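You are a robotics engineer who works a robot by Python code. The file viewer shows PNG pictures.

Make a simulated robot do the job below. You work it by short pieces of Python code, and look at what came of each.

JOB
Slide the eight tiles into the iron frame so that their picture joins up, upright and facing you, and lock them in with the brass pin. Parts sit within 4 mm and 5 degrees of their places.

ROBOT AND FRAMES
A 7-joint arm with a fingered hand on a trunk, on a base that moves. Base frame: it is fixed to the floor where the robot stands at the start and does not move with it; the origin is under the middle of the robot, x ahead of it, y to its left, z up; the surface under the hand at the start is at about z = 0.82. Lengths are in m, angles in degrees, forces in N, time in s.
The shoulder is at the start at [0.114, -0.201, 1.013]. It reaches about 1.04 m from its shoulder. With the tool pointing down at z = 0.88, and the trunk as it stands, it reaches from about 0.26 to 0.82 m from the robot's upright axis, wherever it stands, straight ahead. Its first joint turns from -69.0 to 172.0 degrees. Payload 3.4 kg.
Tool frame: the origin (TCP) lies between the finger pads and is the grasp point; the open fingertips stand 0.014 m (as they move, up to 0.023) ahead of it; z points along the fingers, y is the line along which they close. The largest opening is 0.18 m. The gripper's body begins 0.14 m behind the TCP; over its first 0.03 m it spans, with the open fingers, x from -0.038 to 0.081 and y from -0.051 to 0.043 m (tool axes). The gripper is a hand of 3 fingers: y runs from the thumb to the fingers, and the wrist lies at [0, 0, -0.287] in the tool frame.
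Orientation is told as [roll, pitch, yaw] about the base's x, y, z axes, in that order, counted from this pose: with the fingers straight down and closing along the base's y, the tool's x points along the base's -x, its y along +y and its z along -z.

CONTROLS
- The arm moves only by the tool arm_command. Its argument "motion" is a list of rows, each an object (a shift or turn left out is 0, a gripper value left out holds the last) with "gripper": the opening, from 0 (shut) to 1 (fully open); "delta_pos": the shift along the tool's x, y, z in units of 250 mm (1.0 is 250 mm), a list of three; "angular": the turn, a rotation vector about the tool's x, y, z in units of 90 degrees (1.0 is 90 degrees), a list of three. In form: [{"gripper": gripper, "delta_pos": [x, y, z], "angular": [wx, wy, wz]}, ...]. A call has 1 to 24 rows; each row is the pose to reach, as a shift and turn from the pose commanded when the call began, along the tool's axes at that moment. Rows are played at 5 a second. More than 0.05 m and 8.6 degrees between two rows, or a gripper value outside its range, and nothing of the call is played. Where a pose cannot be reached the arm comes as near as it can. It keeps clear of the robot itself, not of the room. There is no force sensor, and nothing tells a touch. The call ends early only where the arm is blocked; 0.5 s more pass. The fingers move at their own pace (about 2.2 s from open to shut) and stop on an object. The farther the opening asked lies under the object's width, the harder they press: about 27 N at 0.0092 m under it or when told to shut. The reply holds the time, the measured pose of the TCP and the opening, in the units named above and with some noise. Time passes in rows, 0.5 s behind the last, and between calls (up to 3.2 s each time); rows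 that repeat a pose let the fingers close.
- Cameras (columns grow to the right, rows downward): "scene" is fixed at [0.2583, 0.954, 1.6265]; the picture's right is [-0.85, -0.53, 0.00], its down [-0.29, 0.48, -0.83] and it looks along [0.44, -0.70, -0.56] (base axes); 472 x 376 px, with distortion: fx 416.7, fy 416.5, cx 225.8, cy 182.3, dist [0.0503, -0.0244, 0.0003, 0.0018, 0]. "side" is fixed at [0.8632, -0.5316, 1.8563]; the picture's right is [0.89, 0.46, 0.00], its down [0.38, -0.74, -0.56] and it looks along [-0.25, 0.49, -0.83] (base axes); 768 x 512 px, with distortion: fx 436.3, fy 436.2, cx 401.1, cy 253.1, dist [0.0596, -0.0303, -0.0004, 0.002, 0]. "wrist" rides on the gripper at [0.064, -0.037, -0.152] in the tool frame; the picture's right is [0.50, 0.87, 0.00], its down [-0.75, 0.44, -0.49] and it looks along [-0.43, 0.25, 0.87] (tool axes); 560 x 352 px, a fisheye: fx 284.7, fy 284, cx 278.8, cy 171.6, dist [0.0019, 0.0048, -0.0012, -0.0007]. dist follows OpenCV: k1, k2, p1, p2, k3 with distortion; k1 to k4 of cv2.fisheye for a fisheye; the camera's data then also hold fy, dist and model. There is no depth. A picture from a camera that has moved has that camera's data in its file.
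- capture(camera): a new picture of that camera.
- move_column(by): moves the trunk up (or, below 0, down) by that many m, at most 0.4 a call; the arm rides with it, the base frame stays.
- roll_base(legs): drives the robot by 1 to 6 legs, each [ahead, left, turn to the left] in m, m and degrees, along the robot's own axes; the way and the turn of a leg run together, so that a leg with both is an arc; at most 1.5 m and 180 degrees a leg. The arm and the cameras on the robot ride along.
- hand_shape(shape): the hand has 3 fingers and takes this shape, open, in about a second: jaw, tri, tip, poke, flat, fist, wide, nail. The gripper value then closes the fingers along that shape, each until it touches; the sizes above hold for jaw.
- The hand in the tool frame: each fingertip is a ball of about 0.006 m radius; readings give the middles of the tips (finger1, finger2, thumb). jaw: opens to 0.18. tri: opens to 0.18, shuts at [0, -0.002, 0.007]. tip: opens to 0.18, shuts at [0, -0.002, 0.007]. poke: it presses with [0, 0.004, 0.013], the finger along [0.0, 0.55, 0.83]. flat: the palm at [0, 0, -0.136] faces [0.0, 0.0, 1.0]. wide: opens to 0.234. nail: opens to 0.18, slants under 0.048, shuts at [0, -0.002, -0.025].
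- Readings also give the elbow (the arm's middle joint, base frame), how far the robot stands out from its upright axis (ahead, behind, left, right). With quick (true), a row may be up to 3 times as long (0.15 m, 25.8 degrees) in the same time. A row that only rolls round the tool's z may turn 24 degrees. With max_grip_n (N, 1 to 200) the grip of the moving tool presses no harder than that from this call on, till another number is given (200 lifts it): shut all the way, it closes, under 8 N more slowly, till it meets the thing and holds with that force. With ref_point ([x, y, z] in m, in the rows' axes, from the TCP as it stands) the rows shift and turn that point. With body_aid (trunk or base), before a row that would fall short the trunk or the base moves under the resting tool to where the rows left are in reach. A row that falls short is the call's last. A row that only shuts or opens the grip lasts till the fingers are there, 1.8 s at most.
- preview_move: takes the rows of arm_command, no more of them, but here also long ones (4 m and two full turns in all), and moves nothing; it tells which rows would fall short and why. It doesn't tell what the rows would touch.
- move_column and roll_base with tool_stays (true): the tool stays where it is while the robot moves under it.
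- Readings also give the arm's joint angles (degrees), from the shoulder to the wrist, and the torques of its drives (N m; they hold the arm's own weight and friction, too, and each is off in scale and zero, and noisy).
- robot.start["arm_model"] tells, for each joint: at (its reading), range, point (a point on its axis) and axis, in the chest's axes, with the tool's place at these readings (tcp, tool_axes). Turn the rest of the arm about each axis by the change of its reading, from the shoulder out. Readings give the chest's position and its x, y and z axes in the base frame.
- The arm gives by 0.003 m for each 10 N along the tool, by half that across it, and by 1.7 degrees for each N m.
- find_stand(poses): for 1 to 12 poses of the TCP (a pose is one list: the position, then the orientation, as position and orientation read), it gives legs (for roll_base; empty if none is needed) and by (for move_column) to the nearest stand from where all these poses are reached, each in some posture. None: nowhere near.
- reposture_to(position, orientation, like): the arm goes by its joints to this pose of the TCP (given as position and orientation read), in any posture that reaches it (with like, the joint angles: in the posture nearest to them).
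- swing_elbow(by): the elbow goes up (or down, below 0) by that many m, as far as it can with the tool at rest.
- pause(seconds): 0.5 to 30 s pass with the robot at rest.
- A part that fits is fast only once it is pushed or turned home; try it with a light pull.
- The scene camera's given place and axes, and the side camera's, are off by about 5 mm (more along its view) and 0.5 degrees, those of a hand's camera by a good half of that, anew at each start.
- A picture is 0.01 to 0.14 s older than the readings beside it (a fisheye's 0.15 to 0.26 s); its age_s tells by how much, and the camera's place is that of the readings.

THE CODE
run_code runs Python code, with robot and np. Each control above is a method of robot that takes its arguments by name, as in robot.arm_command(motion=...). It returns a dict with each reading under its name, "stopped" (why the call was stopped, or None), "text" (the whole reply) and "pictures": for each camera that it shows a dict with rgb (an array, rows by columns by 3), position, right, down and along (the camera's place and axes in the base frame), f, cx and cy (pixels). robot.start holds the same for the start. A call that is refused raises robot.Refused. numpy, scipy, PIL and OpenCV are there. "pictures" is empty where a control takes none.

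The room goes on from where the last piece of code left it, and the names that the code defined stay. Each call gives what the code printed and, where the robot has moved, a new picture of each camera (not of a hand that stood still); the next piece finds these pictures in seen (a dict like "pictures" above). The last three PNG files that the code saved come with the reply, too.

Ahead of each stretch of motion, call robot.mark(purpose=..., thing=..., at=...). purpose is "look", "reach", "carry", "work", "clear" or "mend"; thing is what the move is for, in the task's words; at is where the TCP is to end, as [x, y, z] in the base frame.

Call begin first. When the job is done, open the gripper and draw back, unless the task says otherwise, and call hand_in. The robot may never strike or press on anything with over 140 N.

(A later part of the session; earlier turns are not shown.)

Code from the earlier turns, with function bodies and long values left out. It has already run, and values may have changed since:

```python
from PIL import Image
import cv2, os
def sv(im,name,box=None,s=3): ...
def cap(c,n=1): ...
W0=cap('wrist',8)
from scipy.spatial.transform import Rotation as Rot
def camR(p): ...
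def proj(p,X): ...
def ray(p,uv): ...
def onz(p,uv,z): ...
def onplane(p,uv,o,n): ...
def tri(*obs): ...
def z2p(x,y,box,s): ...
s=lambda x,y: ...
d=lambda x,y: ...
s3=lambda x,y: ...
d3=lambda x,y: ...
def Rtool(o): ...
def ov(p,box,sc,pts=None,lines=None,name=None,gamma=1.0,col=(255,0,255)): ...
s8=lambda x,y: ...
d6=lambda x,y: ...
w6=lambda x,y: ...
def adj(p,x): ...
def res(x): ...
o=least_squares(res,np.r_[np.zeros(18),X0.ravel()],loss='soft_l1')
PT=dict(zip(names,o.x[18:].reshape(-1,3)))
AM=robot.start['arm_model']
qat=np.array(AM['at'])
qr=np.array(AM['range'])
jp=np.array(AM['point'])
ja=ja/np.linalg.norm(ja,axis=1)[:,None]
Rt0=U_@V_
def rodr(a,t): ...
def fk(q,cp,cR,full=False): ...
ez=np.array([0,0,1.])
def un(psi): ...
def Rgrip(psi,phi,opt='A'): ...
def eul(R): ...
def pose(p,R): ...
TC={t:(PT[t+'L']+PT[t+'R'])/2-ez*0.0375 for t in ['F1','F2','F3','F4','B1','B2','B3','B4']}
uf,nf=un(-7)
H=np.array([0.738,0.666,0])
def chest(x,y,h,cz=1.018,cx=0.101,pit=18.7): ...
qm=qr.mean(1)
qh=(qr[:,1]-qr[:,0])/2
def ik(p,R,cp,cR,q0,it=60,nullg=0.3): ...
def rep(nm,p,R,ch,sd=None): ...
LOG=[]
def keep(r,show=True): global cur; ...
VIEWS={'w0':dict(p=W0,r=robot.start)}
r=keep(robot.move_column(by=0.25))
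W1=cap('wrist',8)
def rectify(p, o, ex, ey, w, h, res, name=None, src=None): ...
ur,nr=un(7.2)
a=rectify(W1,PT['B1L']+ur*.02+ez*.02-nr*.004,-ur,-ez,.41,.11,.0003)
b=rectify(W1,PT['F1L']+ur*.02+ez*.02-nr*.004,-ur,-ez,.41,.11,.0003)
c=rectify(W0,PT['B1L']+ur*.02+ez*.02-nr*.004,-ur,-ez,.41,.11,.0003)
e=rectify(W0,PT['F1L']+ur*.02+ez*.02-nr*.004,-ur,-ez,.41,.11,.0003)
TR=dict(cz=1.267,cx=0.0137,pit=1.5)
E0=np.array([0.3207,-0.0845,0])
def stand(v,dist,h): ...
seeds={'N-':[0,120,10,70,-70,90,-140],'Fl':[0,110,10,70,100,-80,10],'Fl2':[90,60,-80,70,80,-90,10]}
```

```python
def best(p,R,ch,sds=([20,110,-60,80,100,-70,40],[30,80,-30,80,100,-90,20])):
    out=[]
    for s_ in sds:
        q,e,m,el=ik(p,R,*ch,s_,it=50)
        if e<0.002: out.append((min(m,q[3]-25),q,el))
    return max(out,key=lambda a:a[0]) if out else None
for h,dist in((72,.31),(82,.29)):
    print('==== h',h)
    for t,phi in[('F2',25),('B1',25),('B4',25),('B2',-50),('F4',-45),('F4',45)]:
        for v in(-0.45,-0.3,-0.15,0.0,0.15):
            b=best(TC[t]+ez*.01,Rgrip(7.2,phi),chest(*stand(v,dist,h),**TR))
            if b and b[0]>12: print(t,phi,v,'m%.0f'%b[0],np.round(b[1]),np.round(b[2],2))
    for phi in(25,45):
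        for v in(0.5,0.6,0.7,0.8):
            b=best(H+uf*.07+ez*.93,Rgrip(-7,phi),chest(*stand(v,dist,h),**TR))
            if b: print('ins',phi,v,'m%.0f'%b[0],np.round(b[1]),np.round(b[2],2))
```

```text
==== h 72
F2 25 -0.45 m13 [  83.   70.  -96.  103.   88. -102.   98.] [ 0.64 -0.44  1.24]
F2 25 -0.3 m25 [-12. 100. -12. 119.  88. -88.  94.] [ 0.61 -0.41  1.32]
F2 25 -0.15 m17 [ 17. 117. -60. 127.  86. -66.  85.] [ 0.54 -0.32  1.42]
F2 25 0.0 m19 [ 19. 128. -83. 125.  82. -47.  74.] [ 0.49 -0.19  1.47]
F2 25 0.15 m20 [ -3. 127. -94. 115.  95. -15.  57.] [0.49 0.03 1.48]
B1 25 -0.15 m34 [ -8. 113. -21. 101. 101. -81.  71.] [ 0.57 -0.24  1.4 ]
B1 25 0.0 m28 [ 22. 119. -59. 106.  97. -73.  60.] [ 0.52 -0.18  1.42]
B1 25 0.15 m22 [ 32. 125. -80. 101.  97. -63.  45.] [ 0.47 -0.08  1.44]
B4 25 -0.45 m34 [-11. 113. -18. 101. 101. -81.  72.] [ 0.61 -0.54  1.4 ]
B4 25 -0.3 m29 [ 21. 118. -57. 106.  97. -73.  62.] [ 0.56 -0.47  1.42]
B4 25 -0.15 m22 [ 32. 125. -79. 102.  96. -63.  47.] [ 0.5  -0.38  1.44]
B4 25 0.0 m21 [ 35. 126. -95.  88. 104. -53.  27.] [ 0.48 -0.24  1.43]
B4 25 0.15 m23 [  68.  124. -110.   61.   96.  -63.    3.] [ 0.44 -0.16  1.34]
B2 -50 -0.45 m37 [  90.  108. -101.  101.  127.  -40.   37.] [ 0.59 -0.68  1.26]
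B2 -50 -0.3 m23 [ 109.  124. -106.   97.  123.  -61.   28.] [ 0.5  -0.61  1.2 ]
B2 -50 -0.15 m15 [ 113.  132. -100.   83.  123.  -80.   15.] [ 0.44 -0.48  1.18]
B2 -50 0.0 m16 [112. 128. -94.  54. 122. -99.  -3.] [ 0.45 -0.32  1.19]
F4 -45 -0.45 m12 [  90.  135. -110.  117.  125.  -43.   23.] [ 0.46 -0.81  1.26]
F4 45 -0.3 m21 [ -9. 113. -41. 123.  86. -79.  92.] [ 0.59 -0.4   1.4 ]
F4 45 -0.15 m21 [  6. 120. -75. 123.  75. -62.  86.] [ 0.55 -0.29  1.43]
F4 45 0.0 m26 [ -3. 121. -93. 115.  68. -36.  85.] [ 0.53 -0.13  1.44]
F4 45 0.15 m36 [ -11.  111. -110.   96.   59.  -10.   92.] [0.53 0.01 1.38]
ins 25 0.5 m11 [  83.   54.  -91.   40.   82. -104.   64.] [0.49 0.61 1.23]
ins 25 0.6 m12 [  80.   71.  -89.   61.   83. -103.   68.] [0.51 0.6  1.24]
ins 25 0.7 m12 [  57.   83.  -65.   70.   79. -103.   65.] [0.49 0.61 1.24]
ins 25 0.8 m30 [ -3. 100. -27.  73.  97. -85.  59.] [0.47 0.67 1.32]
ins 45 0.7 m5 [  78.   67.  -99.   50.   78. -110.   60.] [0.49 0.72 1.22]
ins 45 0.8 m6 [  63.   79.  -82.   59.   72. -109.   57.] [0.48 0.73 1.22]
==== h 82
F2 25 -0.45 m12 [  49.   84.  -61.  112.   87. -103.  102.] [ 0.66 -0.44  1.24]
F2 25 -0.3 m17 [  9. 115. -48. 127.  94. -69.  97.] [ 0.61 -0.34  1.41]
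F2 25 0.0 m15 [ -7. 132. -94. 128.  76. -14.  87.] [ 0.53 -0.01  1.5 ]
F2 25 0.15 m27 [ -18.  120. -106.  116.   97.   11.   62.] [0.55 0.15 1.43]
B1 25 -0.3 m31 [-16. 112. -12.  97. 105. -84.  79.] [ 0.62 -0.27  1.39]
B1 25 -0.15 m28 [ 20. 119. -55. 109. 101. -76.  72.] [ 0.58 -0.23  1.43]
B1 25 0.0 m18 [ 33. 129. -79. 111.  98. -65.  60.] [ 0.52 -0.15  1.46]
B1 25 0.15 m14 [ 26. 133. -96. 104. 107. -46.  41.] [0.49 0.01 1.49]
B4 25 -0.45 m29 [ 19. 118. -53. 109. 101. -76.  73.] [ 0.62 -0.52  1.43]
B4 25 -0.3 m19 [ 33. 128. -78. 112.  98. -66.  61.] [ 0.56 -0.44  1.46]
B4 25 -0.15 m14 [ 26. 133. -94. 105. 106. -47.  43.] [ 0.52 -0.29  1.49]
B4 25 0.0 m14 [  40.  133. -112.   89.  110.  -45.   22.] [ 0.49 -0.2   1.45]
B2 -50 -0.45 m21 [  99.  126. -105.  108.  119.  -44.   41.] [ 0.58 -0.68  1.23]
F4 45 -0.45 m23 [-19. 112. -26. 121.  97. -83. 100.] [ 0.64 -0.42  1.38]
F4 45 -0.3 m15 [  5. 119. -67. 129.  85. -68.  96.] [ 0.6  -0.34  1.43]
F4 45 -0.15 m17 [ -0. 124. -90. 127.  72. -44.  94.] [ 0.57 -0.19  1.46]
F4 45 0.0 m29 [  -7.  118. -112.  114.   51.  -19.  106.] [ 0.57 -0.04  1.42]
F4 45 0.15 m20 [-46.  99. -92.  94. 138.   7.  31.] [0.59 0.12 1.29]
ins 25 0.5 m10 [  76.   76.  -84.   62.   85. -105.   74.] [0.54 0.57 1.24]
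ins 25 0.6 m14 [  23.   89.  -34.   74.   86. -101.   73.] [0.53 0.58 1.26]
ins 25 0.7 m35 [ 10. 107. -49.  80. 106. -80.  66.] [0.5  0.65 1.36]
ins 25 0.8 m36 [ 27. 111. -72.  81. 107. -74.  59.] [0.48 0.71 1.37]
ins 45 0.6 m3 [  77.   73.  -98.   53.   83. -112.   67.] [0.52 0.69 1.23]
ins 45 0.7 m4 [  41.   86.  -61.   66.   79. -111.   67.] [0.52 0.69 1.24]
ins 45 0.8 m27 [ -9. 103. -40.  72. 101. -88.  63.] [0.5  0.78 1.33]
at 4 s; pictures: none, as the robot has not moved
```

```python
def leg_to(x,y,h=None):
    bx,by,bh=cur['robot x, y, heading']; a=np.radians(bh if h is None else h); d=np.array([x-bx,y-by])
    return [float(d@[np.cos(a),np.sin(a)]),float(d@[-np.sin(a),np.cos(a)]),0.0]
sd=stand(0.12,.29,82); print(sd)
legs=[[0,0,82.0],leg_to(sd[0],sd[1],82)]; print(legs)
r=keep(robot.roll_base(legs=legs)); print(r['text'])
```

```text
(np.float64(0.002), np.float64(0.121), 82)
[[0, 0, 82.0], [0.12032024820878202, 0.011860770252268055, 0.0]]
t 10.0 stopped stopped in leg 1: the robot was blocked (the scanner: something stands in the base's way); the commanded pose is now the measured one pos [0.4825, 0.007, 1.3605] ori [0.1, 0.0, 37.7] gap 0.1799
 q [2.9, 147.2, 11.8, 94.1, -31.9, 94.3, 102.1] base [0.0018, -0.0044, 37.6] elbow [0.2859, -0.291, 1.598]
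t: 10.0
position: [0.4825, 0.007, 1.3605]
orientation: [0.1, 0.0, 37.7]
finger_gap: 0.1799
shape: jaw
fingertips: [[0.0831, 0.0472, 0.0072], [-0.0833, 0.0477, 0.0073], [0.0001, -0.0956, 0.0074]]
joint angles: [2.9, 147.2, 11.8, 94.1, -31.9, 94.3, 102.1]
joint torques: [7.79, 10.98, 4.36, -5.83, 0.56, 0.07, 0.03]
elbow: [0.2859, -0.291, 1.598]
trunk travel left (down, up): [-0.374, 0.169]
robot x, y, heading: [0.0018, -0.0044, 37.6]
stands out: [0.479, 0.282, 0.257, 0.489]
chest position: [0.0108, 0.001, 1.2677]
chest axes: [[0.7914, 0.6107, -0.026], [-0.6109, 0.7917, 0.0045], [0.0233, 0.0123, 0.9997]]
stopped in leg 1: the robot was blocked (the scanner: something stands in the base's way); the commanded pose is now the measured one
at 10 s; pictures: scene, wrist, side
```

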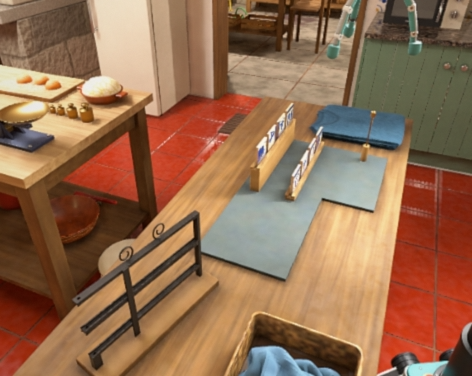

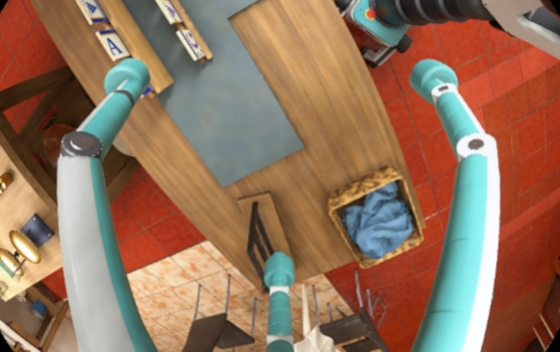

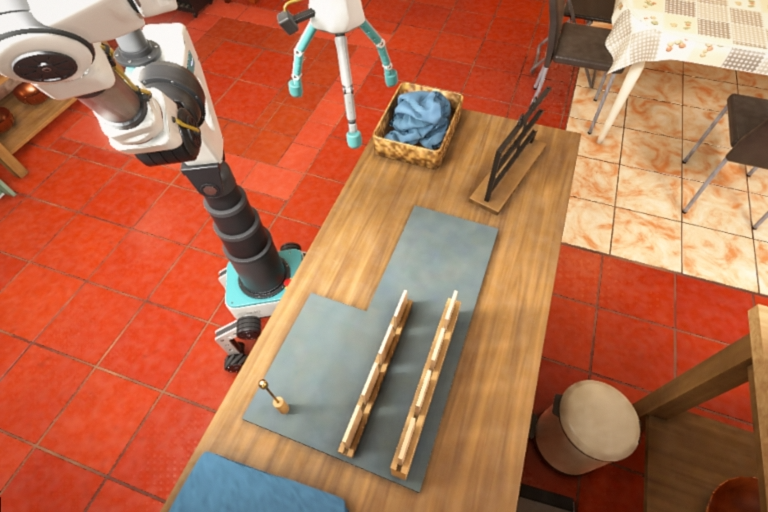

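```python
VIEWS['w2']=dict(p=cap('wrist',6),r=cur)
def legs_via(pts):
    bx,by,bh=cur['robot x, y, heading']; L=[]
    for x,y,h in pts:
        if np.hypot(x-bx,y-by)>1e-3:
            a=np.radians(bh); d=np.array([x-bx,y-by]); L.append([float(d@[np.cos(a),np.sin(a)]),float(d@[-np.sin(a),np.cos(a)]),0.0])
        if h is not None and abs(h-bh)>0.5: L.append([0.0,0.0,float(h-bh)]); bh=h
        bx,by=x,y
    return L
legs=legs_via([stand(0.08,.375,82),stand(0.12,.30,None)]); print(legs)
robot.mark(purpose='reach',thing='tile with the right-hand grapes',at=[float(v) for v in TC['F2']+ez*.01])
r=keep(robot.roll_base(legs=legs)); print(r['text'])
```

```text
[[-0.016427478538233453, 0.10781807802440126, 0.0], [0.0, 0.0, 44.4], [0.058126079334581464, -0.06150901479612515, 0.0]]
t 14.9 stopped None pos [0.3313, 0.4622, 1.3592] ori [0.1, 0.1, 81.4] gap 0.1799
 q [2.9, 147.3, 11.8, 94.1, -31.8, 94.2, 102.1] base [-0.0122, 0.1217, 81.6] elbow [0.3968, 0.1136, 1.5963]
t: 14.9
position: [0.3313, 0.4622, 1.3592]
orientation: [0.1, 0.1, 81.4]
finger_gap: 0.1799
shape: jaw
fingertips: [[0.0831, 0.0472, 0.0072], [-0.0833, 0.0477, 0.0073], [0.0001, -0.0956, 0.0074]]
joint angles: [2.9, 147.3, 11.8, 94.1, -31.8, 94.2, 102.1]
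joint torques: [7.37, 10.96, 4.42, -5.61, 0.57, 0.0, 0.08]
elbow: [0.3968, 0.1136, 1.5963]
trunk travel left (down, up): [-0.374, 0.169]
robot x, y, heading: [-0.0122, 0.1217, 81.6]
stands out: [0.479, 0.289, 0.263, 0.489]
chest position: [-0.0042, 0.1299, 1.2683]
chest axes: [[0.1472, 0.9888, -0.026], [-0.9891, 0.1473, 0.0047], [0.0085, 0.025, 0.9997]]
at 15 s; pictures: scene, wrist, side
```

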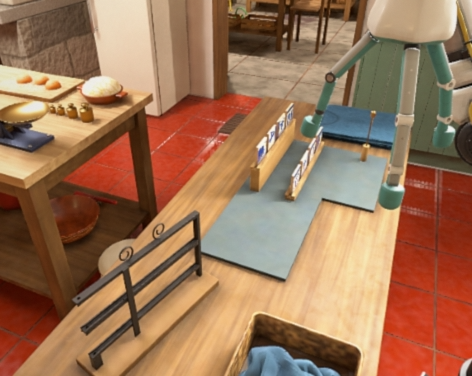

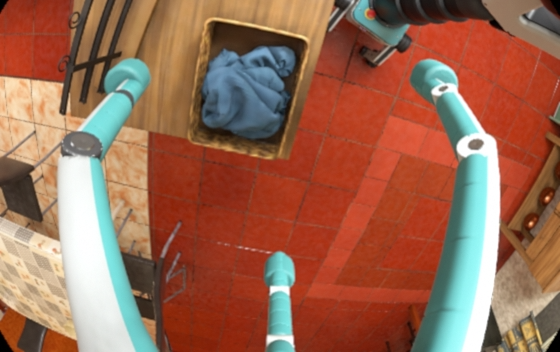

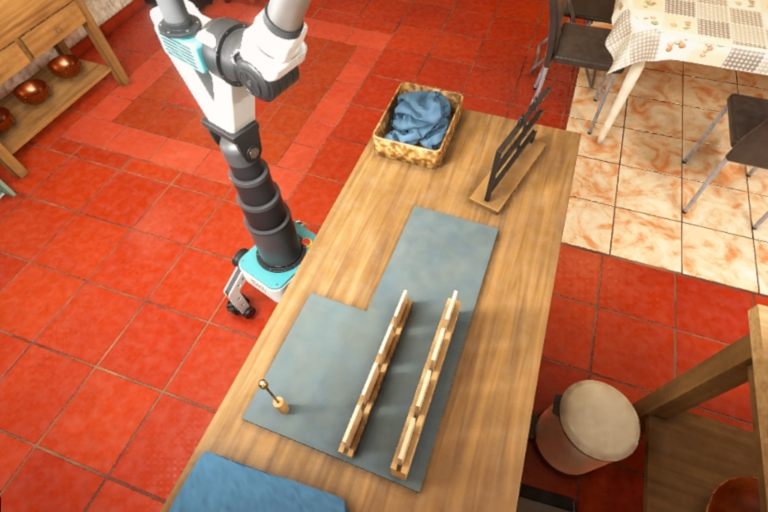

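```python
VIEWS['w3']=dict(p=cap('wrist',8),r=cur); S3=cap('scene',8)
def fixS(p): return adj(p,o.x[0:6])
def fixD(p): return adj(p,o.x[6:12])
CAMX=o.x.copy()
def fixS(p): return adj(p,CAMX[0:6])
def fixD(p): return adj(p,CAMX[6:12])
def tool(r=None):
    r=cur if r is None else r
    return np.array(r['position']),Rtool(r['orientation'])
p,R=tool(); tips=p+np.array(cur['fingertips'])@R.T
ov(fixS(S3),(285,0,472,225),6,tips,name='a.png')
sv(VIEWS['w3']['p'],'b.png',(40,0,180,140),8)
ch=(np.array(cur['chest position']),np.array(cur['chest axes']).T)
Rg=Rgrip(7.2,25); G=TC['F2']+ez*.007
for back in(0,0.22):
    for s_ in ([20,110,-60,80,100,-70,40],[60,120,-100,100,90,-70,50]):
        q,e,m,el=ik(G-Rg[:,2]*back,Rg,*ch,s_); print(back,np.round(q),e,m,el)
```

```text
0 [  -6.  125. -108.  117.   82.   -1.   74.] 2.4861808358288e-11 22.08216535372486 [0.5239 0.0819 1.4625]
0 [  -5.  125. -108.  117.   83.   -2.   72.] 2.2783263841396397e-08 21.989357467054987 [0.5234 0.0803 1.4632]
0.22 [ 51. 147. -83. 127.  96. -79.  47.] 0.13669261572554106 0.0 [ 0.3918 -0.1463  1.4675]
0.22 [ 61. 147. -82. 127.  92. -88.  48.] 0.11866661848909993 0.0 [ 0.3872 -0.1761  1.4262]
at 15 s; pictures: a.png, b.png
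```

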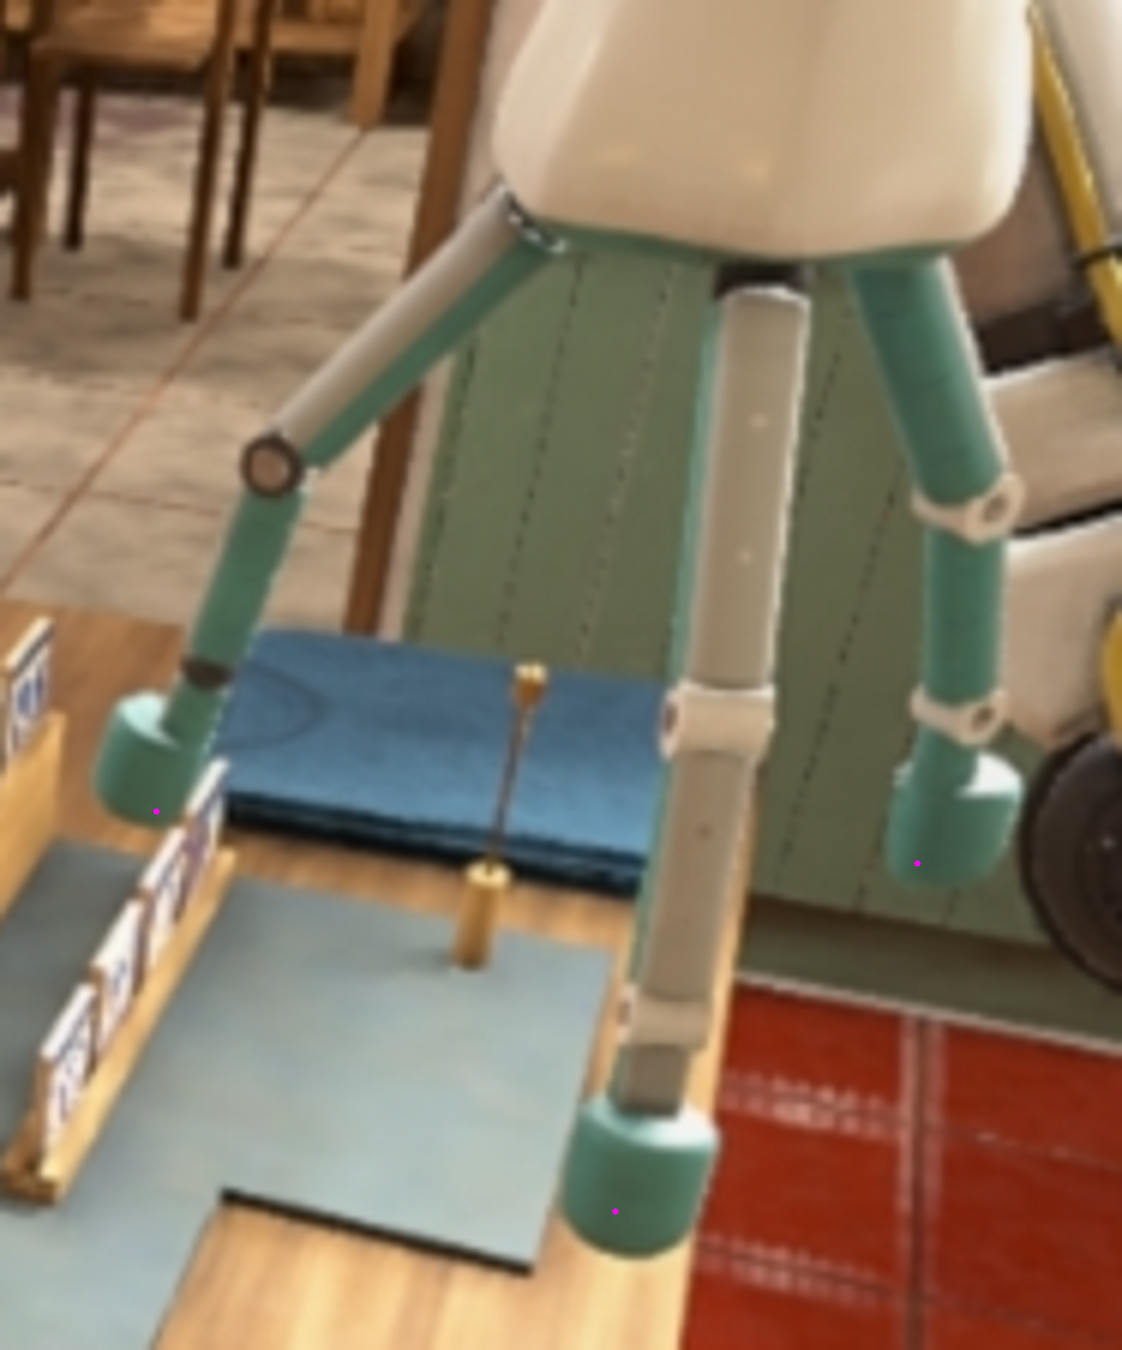

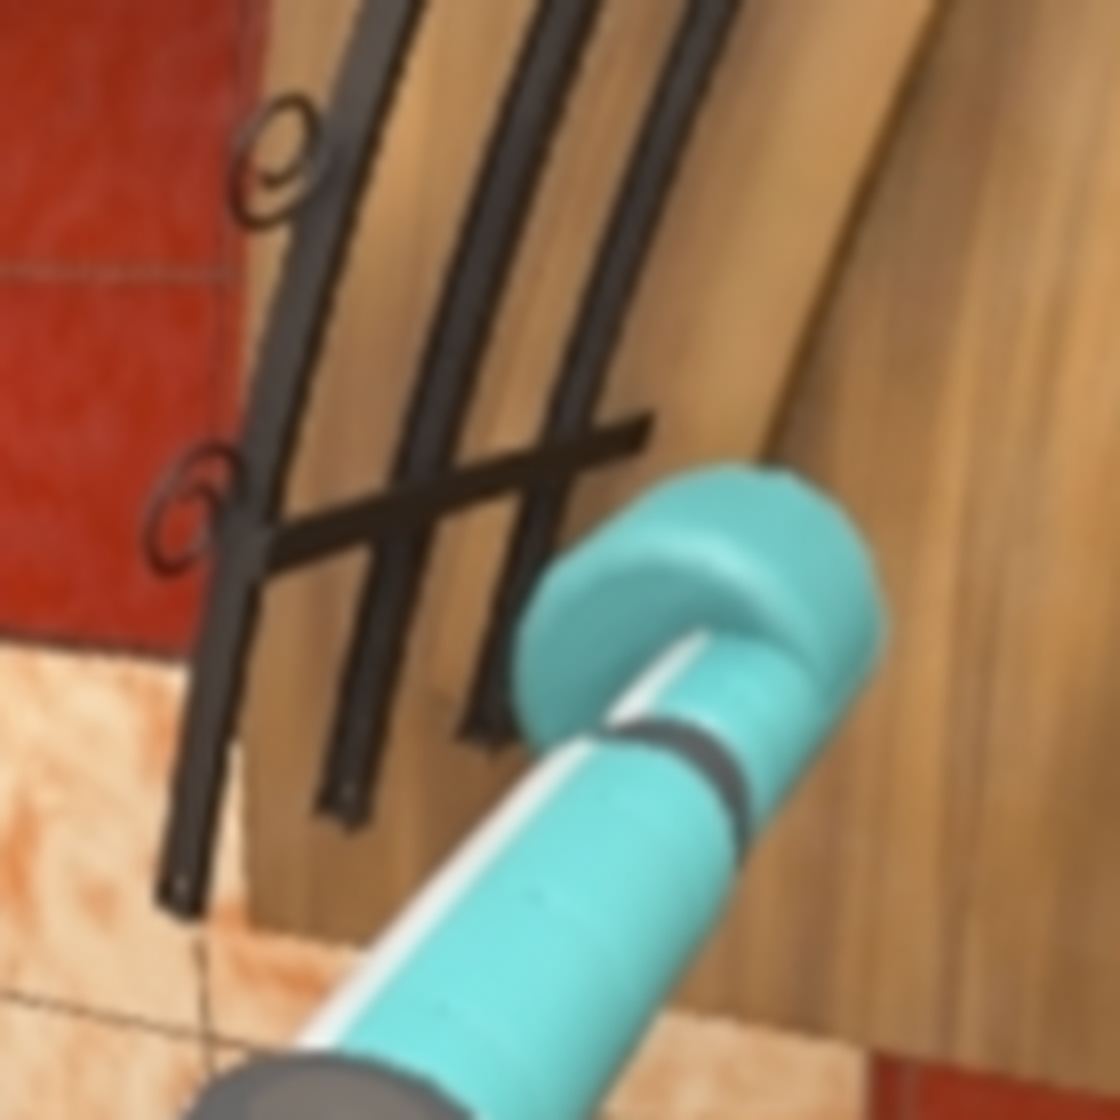

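```python
def Rj(i,q): return rodr(ja[i],np.radians(q-qat[i]))
Sh=jp[1]; Wr=jp[5]
def wristpos(q):
    w=jp[3]+Rj(3,q[3])@(Wr-jp[3])
    R=Rj(0,q[0])@Rj(1,q[1])@Rj(2,q[2])
    return Sh+R@(w-Sh), Sh+R@(jp[3]-Sh), R@Rj(3,q[3])
def sub2(w1,w2,p_,q_):
    # Paden-Kahan 2: rot(w1,t1) rot(w2,t2) p = q
    d=w1@w2; al=(d*(w2@p_)-w1@q_)/(d*d-1); be=(d*(w1@q_)-w2@p_)/(d*d-1); cr=np.cross(w1,w2)
    g2=(p_@p_-al*al-be*be-2*al*be*d)/(cr@cr)
    if g2<0: return []
    out=[]
    for g in(np.sqrt(g2),-np.sqrt(g2)):
        c=al*w1+be*w2+g*cr; out.append((sub1(w1,c,q_),sub1(w2,p_,c)))
    return out
def sub1(w,p_,q_):
    a=p_-w*(w@p_); b=q_-w*(w@q_); return np.degrees(np.arctan2(w@np.cross(a,b),a@b))
wrap=lambda a:(a+180)%360-180
q4s=np.linspace(18,144,300); L4=np.array([np.linalg.norm(wristpos([0,0,0,a])[0]-Sh) for a in q4s])
def sols(p,R,ch,q3s=np.arange(-140,141,10)):
    cp,cR=ch; Rc=cR.T@R; w=cR.T@(p-cp)-Rc@(Rt0.T@(np.array(AM['tcp'])-Wr))
    L=np.linalg.norm(w-Sh)
    if L>L4.max() or L<L4.min(): return []
    q4=np.interp(L,L4[::-1],q4s[::-1]); out=[]
    for q3 in q3s:
        v=Rj(2,q3)@(jp[3]+Rj(3,q4)@(Wr-jp[3])-Sh)
        for t1,t2 in sub2(ja[0],ja[1],v,w-Sh):
            q=[wrap(qat[0]+t1),wrap(qat[1]+t2),q3,q4]
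            if not(qr[0,0]<q[0]<qr[0,1] and qr[1,0]<q[1]<qr[1,1]): continue
            _,el,R4=wristpos(q); Rw=R4.T@Rc@Rt0.T
            for t5,t6 in sub2(ja[4],ja[5],ja[6],Rw@ja[6]):
                R7=(rodr(ja[4],np.radians(t5))@rodr(ja[5],np.radians(t6))).T@Rw
                t7=sub1(ja[6],ja[5],R7@ja[5])
                qq=np.array(q+[wrap(qat[4]+t5),wrap(qat[5]+t6),wrap(qat[6]+t7)])
                m=np.minimum(qq-qr[:,0],qr[:,1]-qq).min()
                if m>0: out.append((qq,m,cp+cR@el))
    return out
def show(nm,p,R,ch,mm=5):
    print(nm)
    for q,m,el in sorted(sols(p,R,ch,np.arange(-140,141,20)),key=lambda a:(a[0][5]>0,a[0][1]>90,a[0][2])):
        if m>mm: print('   ',np.round(q),'m%.0f'%m,np.round(el,2))
for phi in(25,45):
    Rg=Rgrip(7.2,phi)
    show('F2 %d'%phi,TC['F2'],Rg,ch); show('F2 up %d'%phi,TC['F2']+ez*.1,Rg,ch); show('B1 %d'%phi,TC['B1'],Rg,ch)
for v in(0.7,0.85,1.0):
    show('ins45 %.2f'%v,H+uf*.07+ez*.92,Rgrip(-7,45),chest(*stand(v,.30,82),**TR))
```

```text
F2 25
    [ -48.   19.   80.   99.   28. -105.    7.] m10 [ 0.31 -0.17  1.03]
    [ 139.   60.   80.   99. -117.  -31.  -76.] m31 [0.55 0.17 1.39]
    [ 92.  57. 100.  99. -93. -55. -80.] m45 [0.56 0.25 1.26]
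    [ -41.  120. -100.   99. -117.  -31.  -76.] m25 [0.55 0.17 1.39]
    [139.  60.  80.  99.  63.  31. 104.] m31 [0.55 0.17 1.39]
    [ 92.  57. 100.  99.  87.  55. 100.] m45 [0.56 0.25 1.26]
    [   9.  125. -120.   99.  -18.   15.  166.] m6 [0.51 0.03 1.46]
    [ -41.  120. -100.   99.   63.   31.  104.] m25 [0.55 0.17 1.39]
F2 up 25
    [ 106.   54.   80.  102. -102.  -61.  -82.] m42 [0.55 0.26 1.33]
    [  32.   46.  100.  102.  -64. -106.  -69.] m9 [0.5  0.19 1.05]
    [106.  54.  80. 102.  78.  61.  99.] m42 [0.55 0.26 1.33]
    [ 32.  46. 100. 102. 116. 106. 111.] m9 [0.5  0.19 1.05]
B1 25
    [  12.  129. -100.   86.  137.  -40.   10.] m18 [0.5  0.02 1.48]
F2 45
    [ -17.   16.   80.  103.  -26. -109.  -15.] m6 [ 0.31 -0.01  0.92]
    [ 27.  22. 100. 103. -64. -84. -48.] m31 [0.39 0.23 0.95]
    [  35.  124. -120.  103.   74.  -46.   66.] m23 [ 0.5  -0.05  1.42]
    [ -10.  119. -100.  103.   95.  -22.   64.] m28 [0.54 0.09 1.43]
    [-17.  16.  80. 103. 154. 109. 165.] m6 [ 0.31 -0.01  0.92]
    [ 27.  22. 100. 103. 116.  84. 132.] m31 [0.39 0.23 0.95]
    [126.  57. 100. 103.  13.   8. 162.] m10 [0.55 0.22 1.37]
    [  35.  124. -120.  103. -106.   46. -114.] m23 [ 0.5  -0.05  1.42]
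    [ -10.  119. -100.  103.  -85.   22. -116.] m28 [0.54 0.09 1.43]
    [-54. 123. -80. 103.  13.   8. 162.] m10 [0.55 0.22 1.37]
F2 up 45
    [156.  48.  80. 109. 140. -14.  19.] m14 [0.51 0.17 1.48]
    [ -24.  132. -100.  109.  140.  -14.   19.] m15 [0.51 0.17 1.48]
    [ 156.   48.   80.  109.  -40.   14. -161.] m11 [0.51 0.17 1.48]
    [ -24.  132. -100.  109.  -40.   14. -161.] m11 [0.51 0.17 1.48]
B1 45
    [ 31.  32.  80.  88. -70. -98. -36.] m17 [0.44 0.24 1.  ]
    [ 105.   42.  100.   88. -143.  -41.  -28.] m21 [0.51 0.33 1.33]
    [148.  52. 100.  88. 145. -35.  21.] m19 [0.53 0.19 1.44]
    [  42.  121. -100.   88.   84.  -70.   48.] m26 [ 0.52 -0.05  1.39]
    [-32. 128. -80.  88. 145. -35.  21.] m19 [0.53 0.19 1.44]
    [ 31.  32.  80.  88. 110.  98. 144.] m17 [0.44 0.24 1.  ]
    [105.  42. 100.  88.  37.  41. 152.] m20 [0.51 0.33 1.33]
    [ 148.   52.  100.   88.  -35.   35. -159.] m13 [0.53 0.19 1.44]
    [  42.  121. -100.   88.  -96.   70. -132.] m26 [ 0.52 -0.05  1.39]
    [ -32.  128.  -80.   88.  -35.   35. -159.] m13 [0.53 0.19 1.44]
ins45 0.70
    [  95.   80. -140.   41.   95.  -94.   46.] m7 [0.51 0.73 1.25]
    [  81.   82. -120.   41.   89.  -96.   47.] m19 [0.51 0.72 1.24]
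    [  66.   82. -100.   41.   84.  -98.   47.] m17 [0.51 0.72 1.23]
    [  51.   82.  -80.   41.   79. -100.   47.] m15 [0.5  0.71 1.22]
    [  37.   80.  -60.   41.   72. -102.   47.] m13 [0.5  0.71 1.2 ]
    [  26.   77.  -40.   41.   63. -105.   47.] m10 [0.5  0.71 1.18]
    [  19.   72.  -20.   41.   49. -109.   45.] m6 [0.49 0.71 1.15]
    [  69.   37.   80.   41. -105. -100.    9.] m15 [0.41 0.93 1.16]
    [  84.   39.  100.   41. -134.  -91.   11.] m24 [0.43 0.93 1.23]
    [  95.   80. -140.   41.  -85.   94. -134.] m7 [0.51 0.73 1.25]
    [  81.   82. -120.   41.  -91.   96. -133.] m19 [0.51 0.72 1.24]
    [  66.   82. -100.   41.  -96.   98. -133.] m17 [0.51 0.72 1.23]
    [  51.   82.  -80.   41. -101.  100. -133.] m15 [0.5  0.71 1.22]
    [  37.   80.  -60.   41. -108.  102. -133.] m13 [0.5  0.71 1.2 ]
    [  26.   77.  -40.   41. -117.  105. -133.] m10 [0.5  0.71 1.18]
    [  19.   72.  -20.   41. -131.  109. -135.] m6 [0.49 0.71 1.15]
    [  97.   46.  120.   41.   15.   83. -161.] m11 [0.45 0.9  1.28]
    [ 109.   55.  140.   41.  -16.   81. -152.] m7 [0.47 0.85 1.31]
ins45 0.85
    [ 53.  44.  80.  48. -90. -97.  -4.] m18 [0.42 1.01 1.12]
    [  80.   47.  100.   48. -130.  -80.   -1.] m34 [0.44 1.03 1.22]
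    [ 108.   99. -140.   48.   76.  -93.   42.] m7 [0.48 0.76 1.23]
    [  78.   97. -120.   48.   86.  -89.   42.] m26 [0.48 0.77 1.26]
    [  52.   96. -100.   48.   92.  -86.   41.] m29 [0.48 0.78 1.27]
    [ 26.  97. -80.  48.  98. -83.  40.] m32 [0.49 0.79 1.28]
    [ -5. 100. -60.  48. 109. -79.  38.] m36 [0.49 0.81 1.3 ]
    [ 110.   58.  120.   48.   -0.   69. -166.] m6 [0.47 0.97 1.31]
    [ 108.   99. -140.   48. -104.   93. -138.] m7 [0.48 0.76 1.23]
    [  78.   97. -120.   48.  -94.   89. -138.] m26 [0.48 0.77 1.26]
    [  52.   96. -100.   48.  -88.   86. -139.] m29 [0.48 0.78 1.27]
    [  26.   97.  -80.   48.  -82.   83. -140.] m32 [0.49 0.79 1.28]
    [  -5.  100.  -60.   48.  -71.   79. -142.] m30 [0.49 0.81 1.3 ]
ins45 1.00
    [ -19.   58.   60.   42.    1. -102.   15.] m13 [0.41 0.9  1.09]
    [ 19.  54.  80.  42. -55. -98.  -3.] m17 [0.42 1.01 1.08]
    [  58.   59.  100.   42. -109.  -81.  -10.] m34 [0.45 1.09 1.17]
    [154.  78. 100.  42. 149. -64.  16.] m15 [0.47 0.97 1.31]
    [  51.  102. -120.   42.  108.  -72.   27.] m27 [0.46 0.89 1.29]
    [ 161.  122. -120.   42.    1. -102.   15.] m9 [0.41 0.9  1.09]
    [  13.  101. -100.   42.  128.  -68.   22.] m36 [0.46 0.93 1.31]
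    [-26. 102. -80.  42. 149. -64.  16.] m15 [0.47 0.97 1.31]
    [ 154.   78.  100.   42.  -31.   64. -164.] m8 [0.47 0.97 1.31]
    [  51.  102. -120.   42.  -72.   72. -153.] m19 [0.46 0.89 1.29]
    [  13.  101. -100.   42.  -52.   68. -158.] m14 [0.46 0.93 1.31]
    [ -26.  102.  -80.   42.  -31.   64. -164.] m8 [0.47 0.97 1.31]
at 15 s; pictures: none, as the robot has not moved
```

```python
def fam(p,R,ch,top=1):
    L=[(min(m,-q[5]-15,q[3]-10),q,el) for q,m,el in sols(p,R,ch,np.arange(-140,21,2.5)) if q[1]>60 and q[5]<0 and q[4]>0 and q[2]<30]
    L.sort(key=lambda a:-a[0]); return L[0] if L else None
def pf(nm,p,R,ch):
    b=fam(p,R,ch); print(nm,None if b is None else ('m%.0f'%b[0],np.round(b[1]),np.round(b[2],2)))
Rg=Rgrip(7.2,45); G=TC['F2']+ez*.006+ur*.018
for v,dist in((None,None),(0.0,.33),(-0.1,.36)):
    c_=ch if v is None else chest(*stand(v,dist,82),**TR); print('stand',v)
    pf('g',G,Rg,c_); pf('up',G+ez*.1,Rg,c_); pf('pre.1',G-Rg[:,2]*.1,Rg,c_); pf('pre.25',G-Rg[:,2]*.25,Rg,c_); pf('carry',G+ez*.13+ur*.15,Rg,c_)
```

```text
stand None
g ('m24', array([  22.,  123., -112.,  105.,   79.,  -41.,   67.]), array([ 0.52, -0.01,  1.43]))
up ('m12', array([  -4.,  135., -102.,  110.,  103.,  -28.,   48.]), array([0.49, 0.09, 1.52]))
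pre.1 ('m16', array([  25.,  131., -100.,  112.,   82.,  -56.,   64.]), array([ 0.48, -0.02,  1.48]))
pre.25 ('m16', array([ 54., 131., -85., 116.,  80., -98.,  62.]), array([ 0.47, -0.11,  1.41]))
carry ('m16', array([ 65., 131., -98., 116.,  71., -98.,  62.]), array([ 0.47, -0.13,  1.36]))
stand 0.0
g ('m29', array([ 25., 118., -98., 104.,  82., -59.,  69.]), array([ 0.52, -0.12,  1.41]))
up ('m17', array([ 45., 130., -98., 110.,  78., -77.,  60.]), array([ 0.47, -0.2 ,  1.43]))
pre.1 ('m27', array([ 54., 120., -98., 109.,  76., -88.,  67.]), array([ 0.51, -0.18,  1.37]))
pre.25 ('m21', array([ 16., 126., -58., 107.,  99., -88.,  65.]), array([ 0.5 , -0.08,  1.47]))
carry ('m26', array([ 24., 121., -68., 108.,  92., -87.,  68.]), array([ 0.51, -0.11,  1.43]))
stand -0.1
g ('m38', array([ 36., 109., -90.,  98.,  82., -77.,  69.]), array([ 0.53, -0.21,  1.35]))
up ('m28', array([ 38., 119., -82., 103.,  84., -86.,  64.]), array([ 0.5 , -0.25,  1.4 ]))
pre.1 ('m32', array([  9., 115., -60.,  99.,  94., -80.,  68.]), array([ 0.52, -0.16,  1.41]))
pre.25 ('m21', array([ -6., 120., -32.,  93., 104., -94.,  65.]), array([ 0.51, -0.1 ,  1.44]))
carry ('m20', array([  3., 112., -40.,  95.,  96., -95.,  69.]), array([ 0.53, -0.14,  1.4 ]))
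at 15 s; pictures: none, as the robot has not moved
```

```python
Ppre=G-Rg[:,2]*.22+ez*.08-nr*.03
pf('pre',Ppre,Rg,ch)
q0=np.array(cur['joint angles'])
for q1,m,el in [x for x in sols(Ppre,Rg,ch,np.arange(-110,-40,10)) if x[0][5]<0 and x[0][1]>90]:
    print(np.round(q1),m)
b=fam(Ppre,Rg,ch)
for s_ in np.linspace(0,1,11):
    pp,RR,pts,_=fk(q0+(b[1]-q0)*s_,*ch,True); print(np.round(pp,2),np.round(RR[:,2],2),np.round(pts[5],2),np.round(pts[3],2))
print(Ppre,eul(Rg))
```

```text
pre ('m7', array([  57.,  140.,  -80.,  121.,   81., -104.,   57.]), array([ 0.43, -0.14,  1.43]))
[  57.  140.  -80.  121.   81. -104.   57.] 7.4681346594801425
[0.32 0.46 1.36] [ 0.  0. -1.] [0.32 0.46 1.65] [0.4  0.11 1.6 ]
[0.31 0.53 1.38] [-0.19  0.32 -0.93] [0.37 0.43 1.65] [0.4  0.08 1.59]
[0.34 0.59 1.44] [-0.26  0.64 -0.73] [0.42 0.41 1.64] [0.4  0.05 1.58]
[0.42 0.62 1.5 ] [-0.16  0.88 -0.46] [0.46 0.37 1.63] [0.41 0.02 1.57]
[0.54 0.61 1.55] [ 0.11  0.97 -0.21] [0.51 0.34 1.61] [ 0.41 -0.01  1.56]
[0.69 0.55 1.56] [ 0.46  0.88 -0.09] [0.56 0.3  1.59] [ 0.42 -0.04  1.54]
[0.82 0.44 1.51] [ 0.77  0.62 -0.12] [0.6  0.26 1.55] [ 0.42 -0.06  1.52]
[0.9  0.29 1.41] [ 0.92  0.25 -0.31] [0.63 0.22 1.5 ] [ 0.42 -0.09  1.5 ]
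[0.89 0.14 1.29] [ 0.83 -0.14 -0.54] [0.66 0.18 1.45] [ 0.43 -0.11  1.48]
[0.82 0.01 1.18] [ 0.52 -0.47 -0.71] [0.67 0.14 1.38] [ 0.43 -0.13  1.45]
[ 0.7  -0.09  1.11] [ 0.09 -0.7  -0.71] [0.67 0.11 1.31] [ 0.43 -0.14  1.43]
[ 0.6032 -0.0305  1.1258] [  0.  -45.  -82.8]
at 15 s; pictures: none, as the robot has not moved
```

```python
Ppre=G-Rg[:,2]*.22+ez*.04
b=fam(Ppre,Rg,ch); print(b)
robot.mark(purpose='reach',thing='tile with the right-hand grapes',at=[float(v) for v in G])
r=keep(robot.reposture_to(position=[float(v) for v in Ppre],orientation=[float(v) for v in eul(Rg)],like=[float(v) for v in b[1]])); print(r['text'])
```

```text
(np.float64(12.13278201686012), array([ 55.9367, 134.8672, -85.    , 116.0723,  78.8295, -98.7383,  57.6347]), array([ 0.4545, -0.1257,  1.4139]))
t 22.1 stopped None pos [0.6344, -0.0261, 1.0848] ori [0.2, -45.0, -82.7] gap 0.1799
 q [50.8, 138.3, -74.9, 134.1, 88.6, -103.2, 72.9] base [-0.0123, 0.1217, 81.6] elbow [0.4383, -0.1188, 1.446]
t: 22.1
position: [0.6344, -0.0261, 1.0848]
orientation: [0.2, -45.0, -82.7]
finger_gap: 0.1799
shape: jaw
fingertips: [[0.0831, 0.0472, 0.0072], [-0.0833, 0.0477, 0.0073], [0.0001, -0.0956, 0.0074]]
joint angles: [50.8, 138.3, -74.9, 134.1, 88.6, -103.2, 72.9]
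joint torques: [-4.59, 13.72, 6.16, -1.69, -0.56, -0.48, 0.06]
elbow: [0.4383, -0.1188, 1.446]
trunk travel left (down, up): [-0.374, 0.169]
robot x, y, heading: [-0.0123, 0.1217, 81.6]
stands out: [0.278, 0.29, 0.263, 0.733]
chest position: [-0.0033, 0.1292, 1.2676]
chest axes: [[0.1472, 0.9888, -0.024], [-0.9891, 0.1474, 0.006], [0.0095, 0.0229, 0.9997]]
at 22 s; pictures: scene, wrist, side
```

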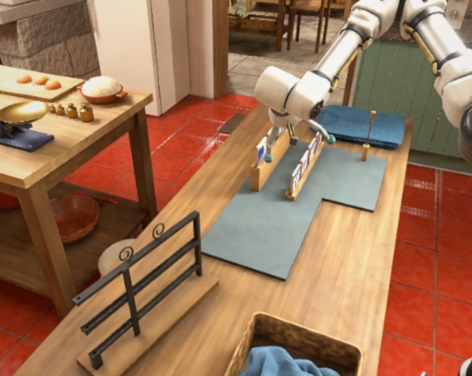

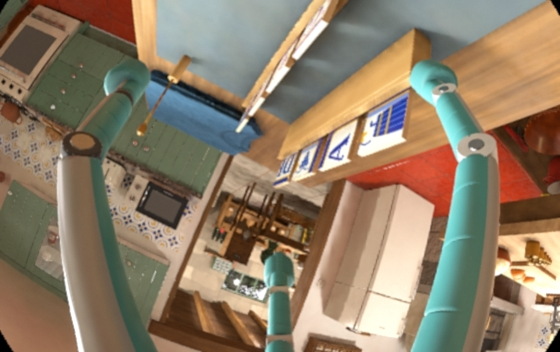

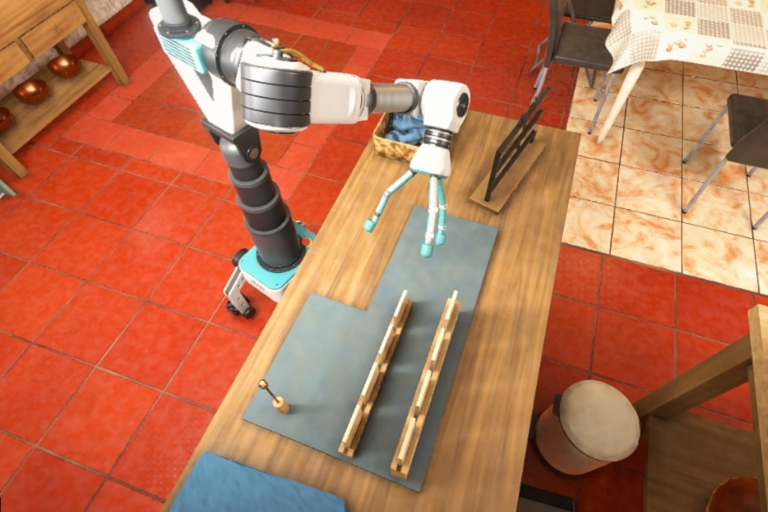

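```python
def cap(c,n=1,verbose=False):
    ims=[];ps=[]
    for i in range(n):
        p=robot.capture(camera=c)['pictures'][c]; ims.append(p['rgb'].astype(np.float32)); ps.append(p)
    p=dict(p); p['f32']=np.mean(ims,0); p['rgb']=np.clip(p['f32']+.5,0,255).astype(np.uint8)
    for k in('position','right','down','along'):
        A=np.array([x[k] for x in ps]); p[k]=A.mean(0)
        if verbose: print(k,A.mean(0),A.std(0)*1000)
    U_,_,V_=np.linalg.svd(camR(p)); M=U_@V_; p['right'],p['down'],p['along']=M
    return p
W4=cap('wrist',8,True); VIEWS['w4']=dict(p=W4,r=cur)
ch=(np.array(cur['chest position']),np.array(cur['chest axes']).T)
print(fk(cur['joint angles'],*ch)[0],cur['position'])
for k,v in VIEWS.items():
    p,R=tool(v['r']); print(k,R.T@(v['p']['position']-p),(camR(v['p'])@R).ravel())
def boxl(c,ax,hs,col=(255,0,255)):
    L=[]
    for i in range(3):
        j,k=(i+1)%3,(i+2)%3
        for a in(-1,1):
            for b in(-1,1):
                m=c+a*hs[j]*ax[j]+b*hs[k]*ax[k]; L.append((m-hs[i]*ax[i],m+hs[i]*ax[i],col))
    return L
L=sum([boxl(TC[t],[ur,nr,ez],[.0375,.004,.0375]) for t in TC],[])
ov(W4,(130,0,440,200),5,None,L,'a.png')
ov(W4,(130,0,440,200),5,None,None,'b.png')
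```

```text
position [0.5776 0.1198 1.1481] [0. 0. 0.]
right [ 0.814   0.4627 -0.3513] [0. 0. 0.]
down [ 0.4526 -0.126   0.8827] [0. 0. 0.]
along [ 0.3642 -0.8775 -0.312 ] [0. 0. 0.]
[ 0.6285 -0.0281  1.0874] [0.6344, -0.0261, 1.0848]
w0 [ 0.0646 -0.0356 -0.1526] [ 0.4996  0.8663  0.0015 -0.7536  0.4355 -0.4923 -0.427   0.2449  0.8705]
w1 [ 0.0643 -0.0362 -0.1519] [ 0.5001  0.8659  0.0001 -0.754   0.4355 -0.4918 -0.4258  0.246   0.8707]
w2 [ 0.0638 -0.0361 -0.152 ] [ 0.4985  0.867  -0.0004 -0.7537  0.4332 -0.4942 -0.4283  0.2467  0.8693]
w3 [ 0.0631 -0.0365 -0.1535] [ 0.5026  0.8646  0.0008 -0.7513  0.4373 -0.4942 -0.4275  0.2479  0.8694]
w4 [ 0.0627 -0.0373 -0.1523] [ 0.4998  0.8661  0.     -0.7533  0.4347 -0.4936 -0.4276  0.2467  0.8697]
at 22 s; pictures: a.png, b.png
```

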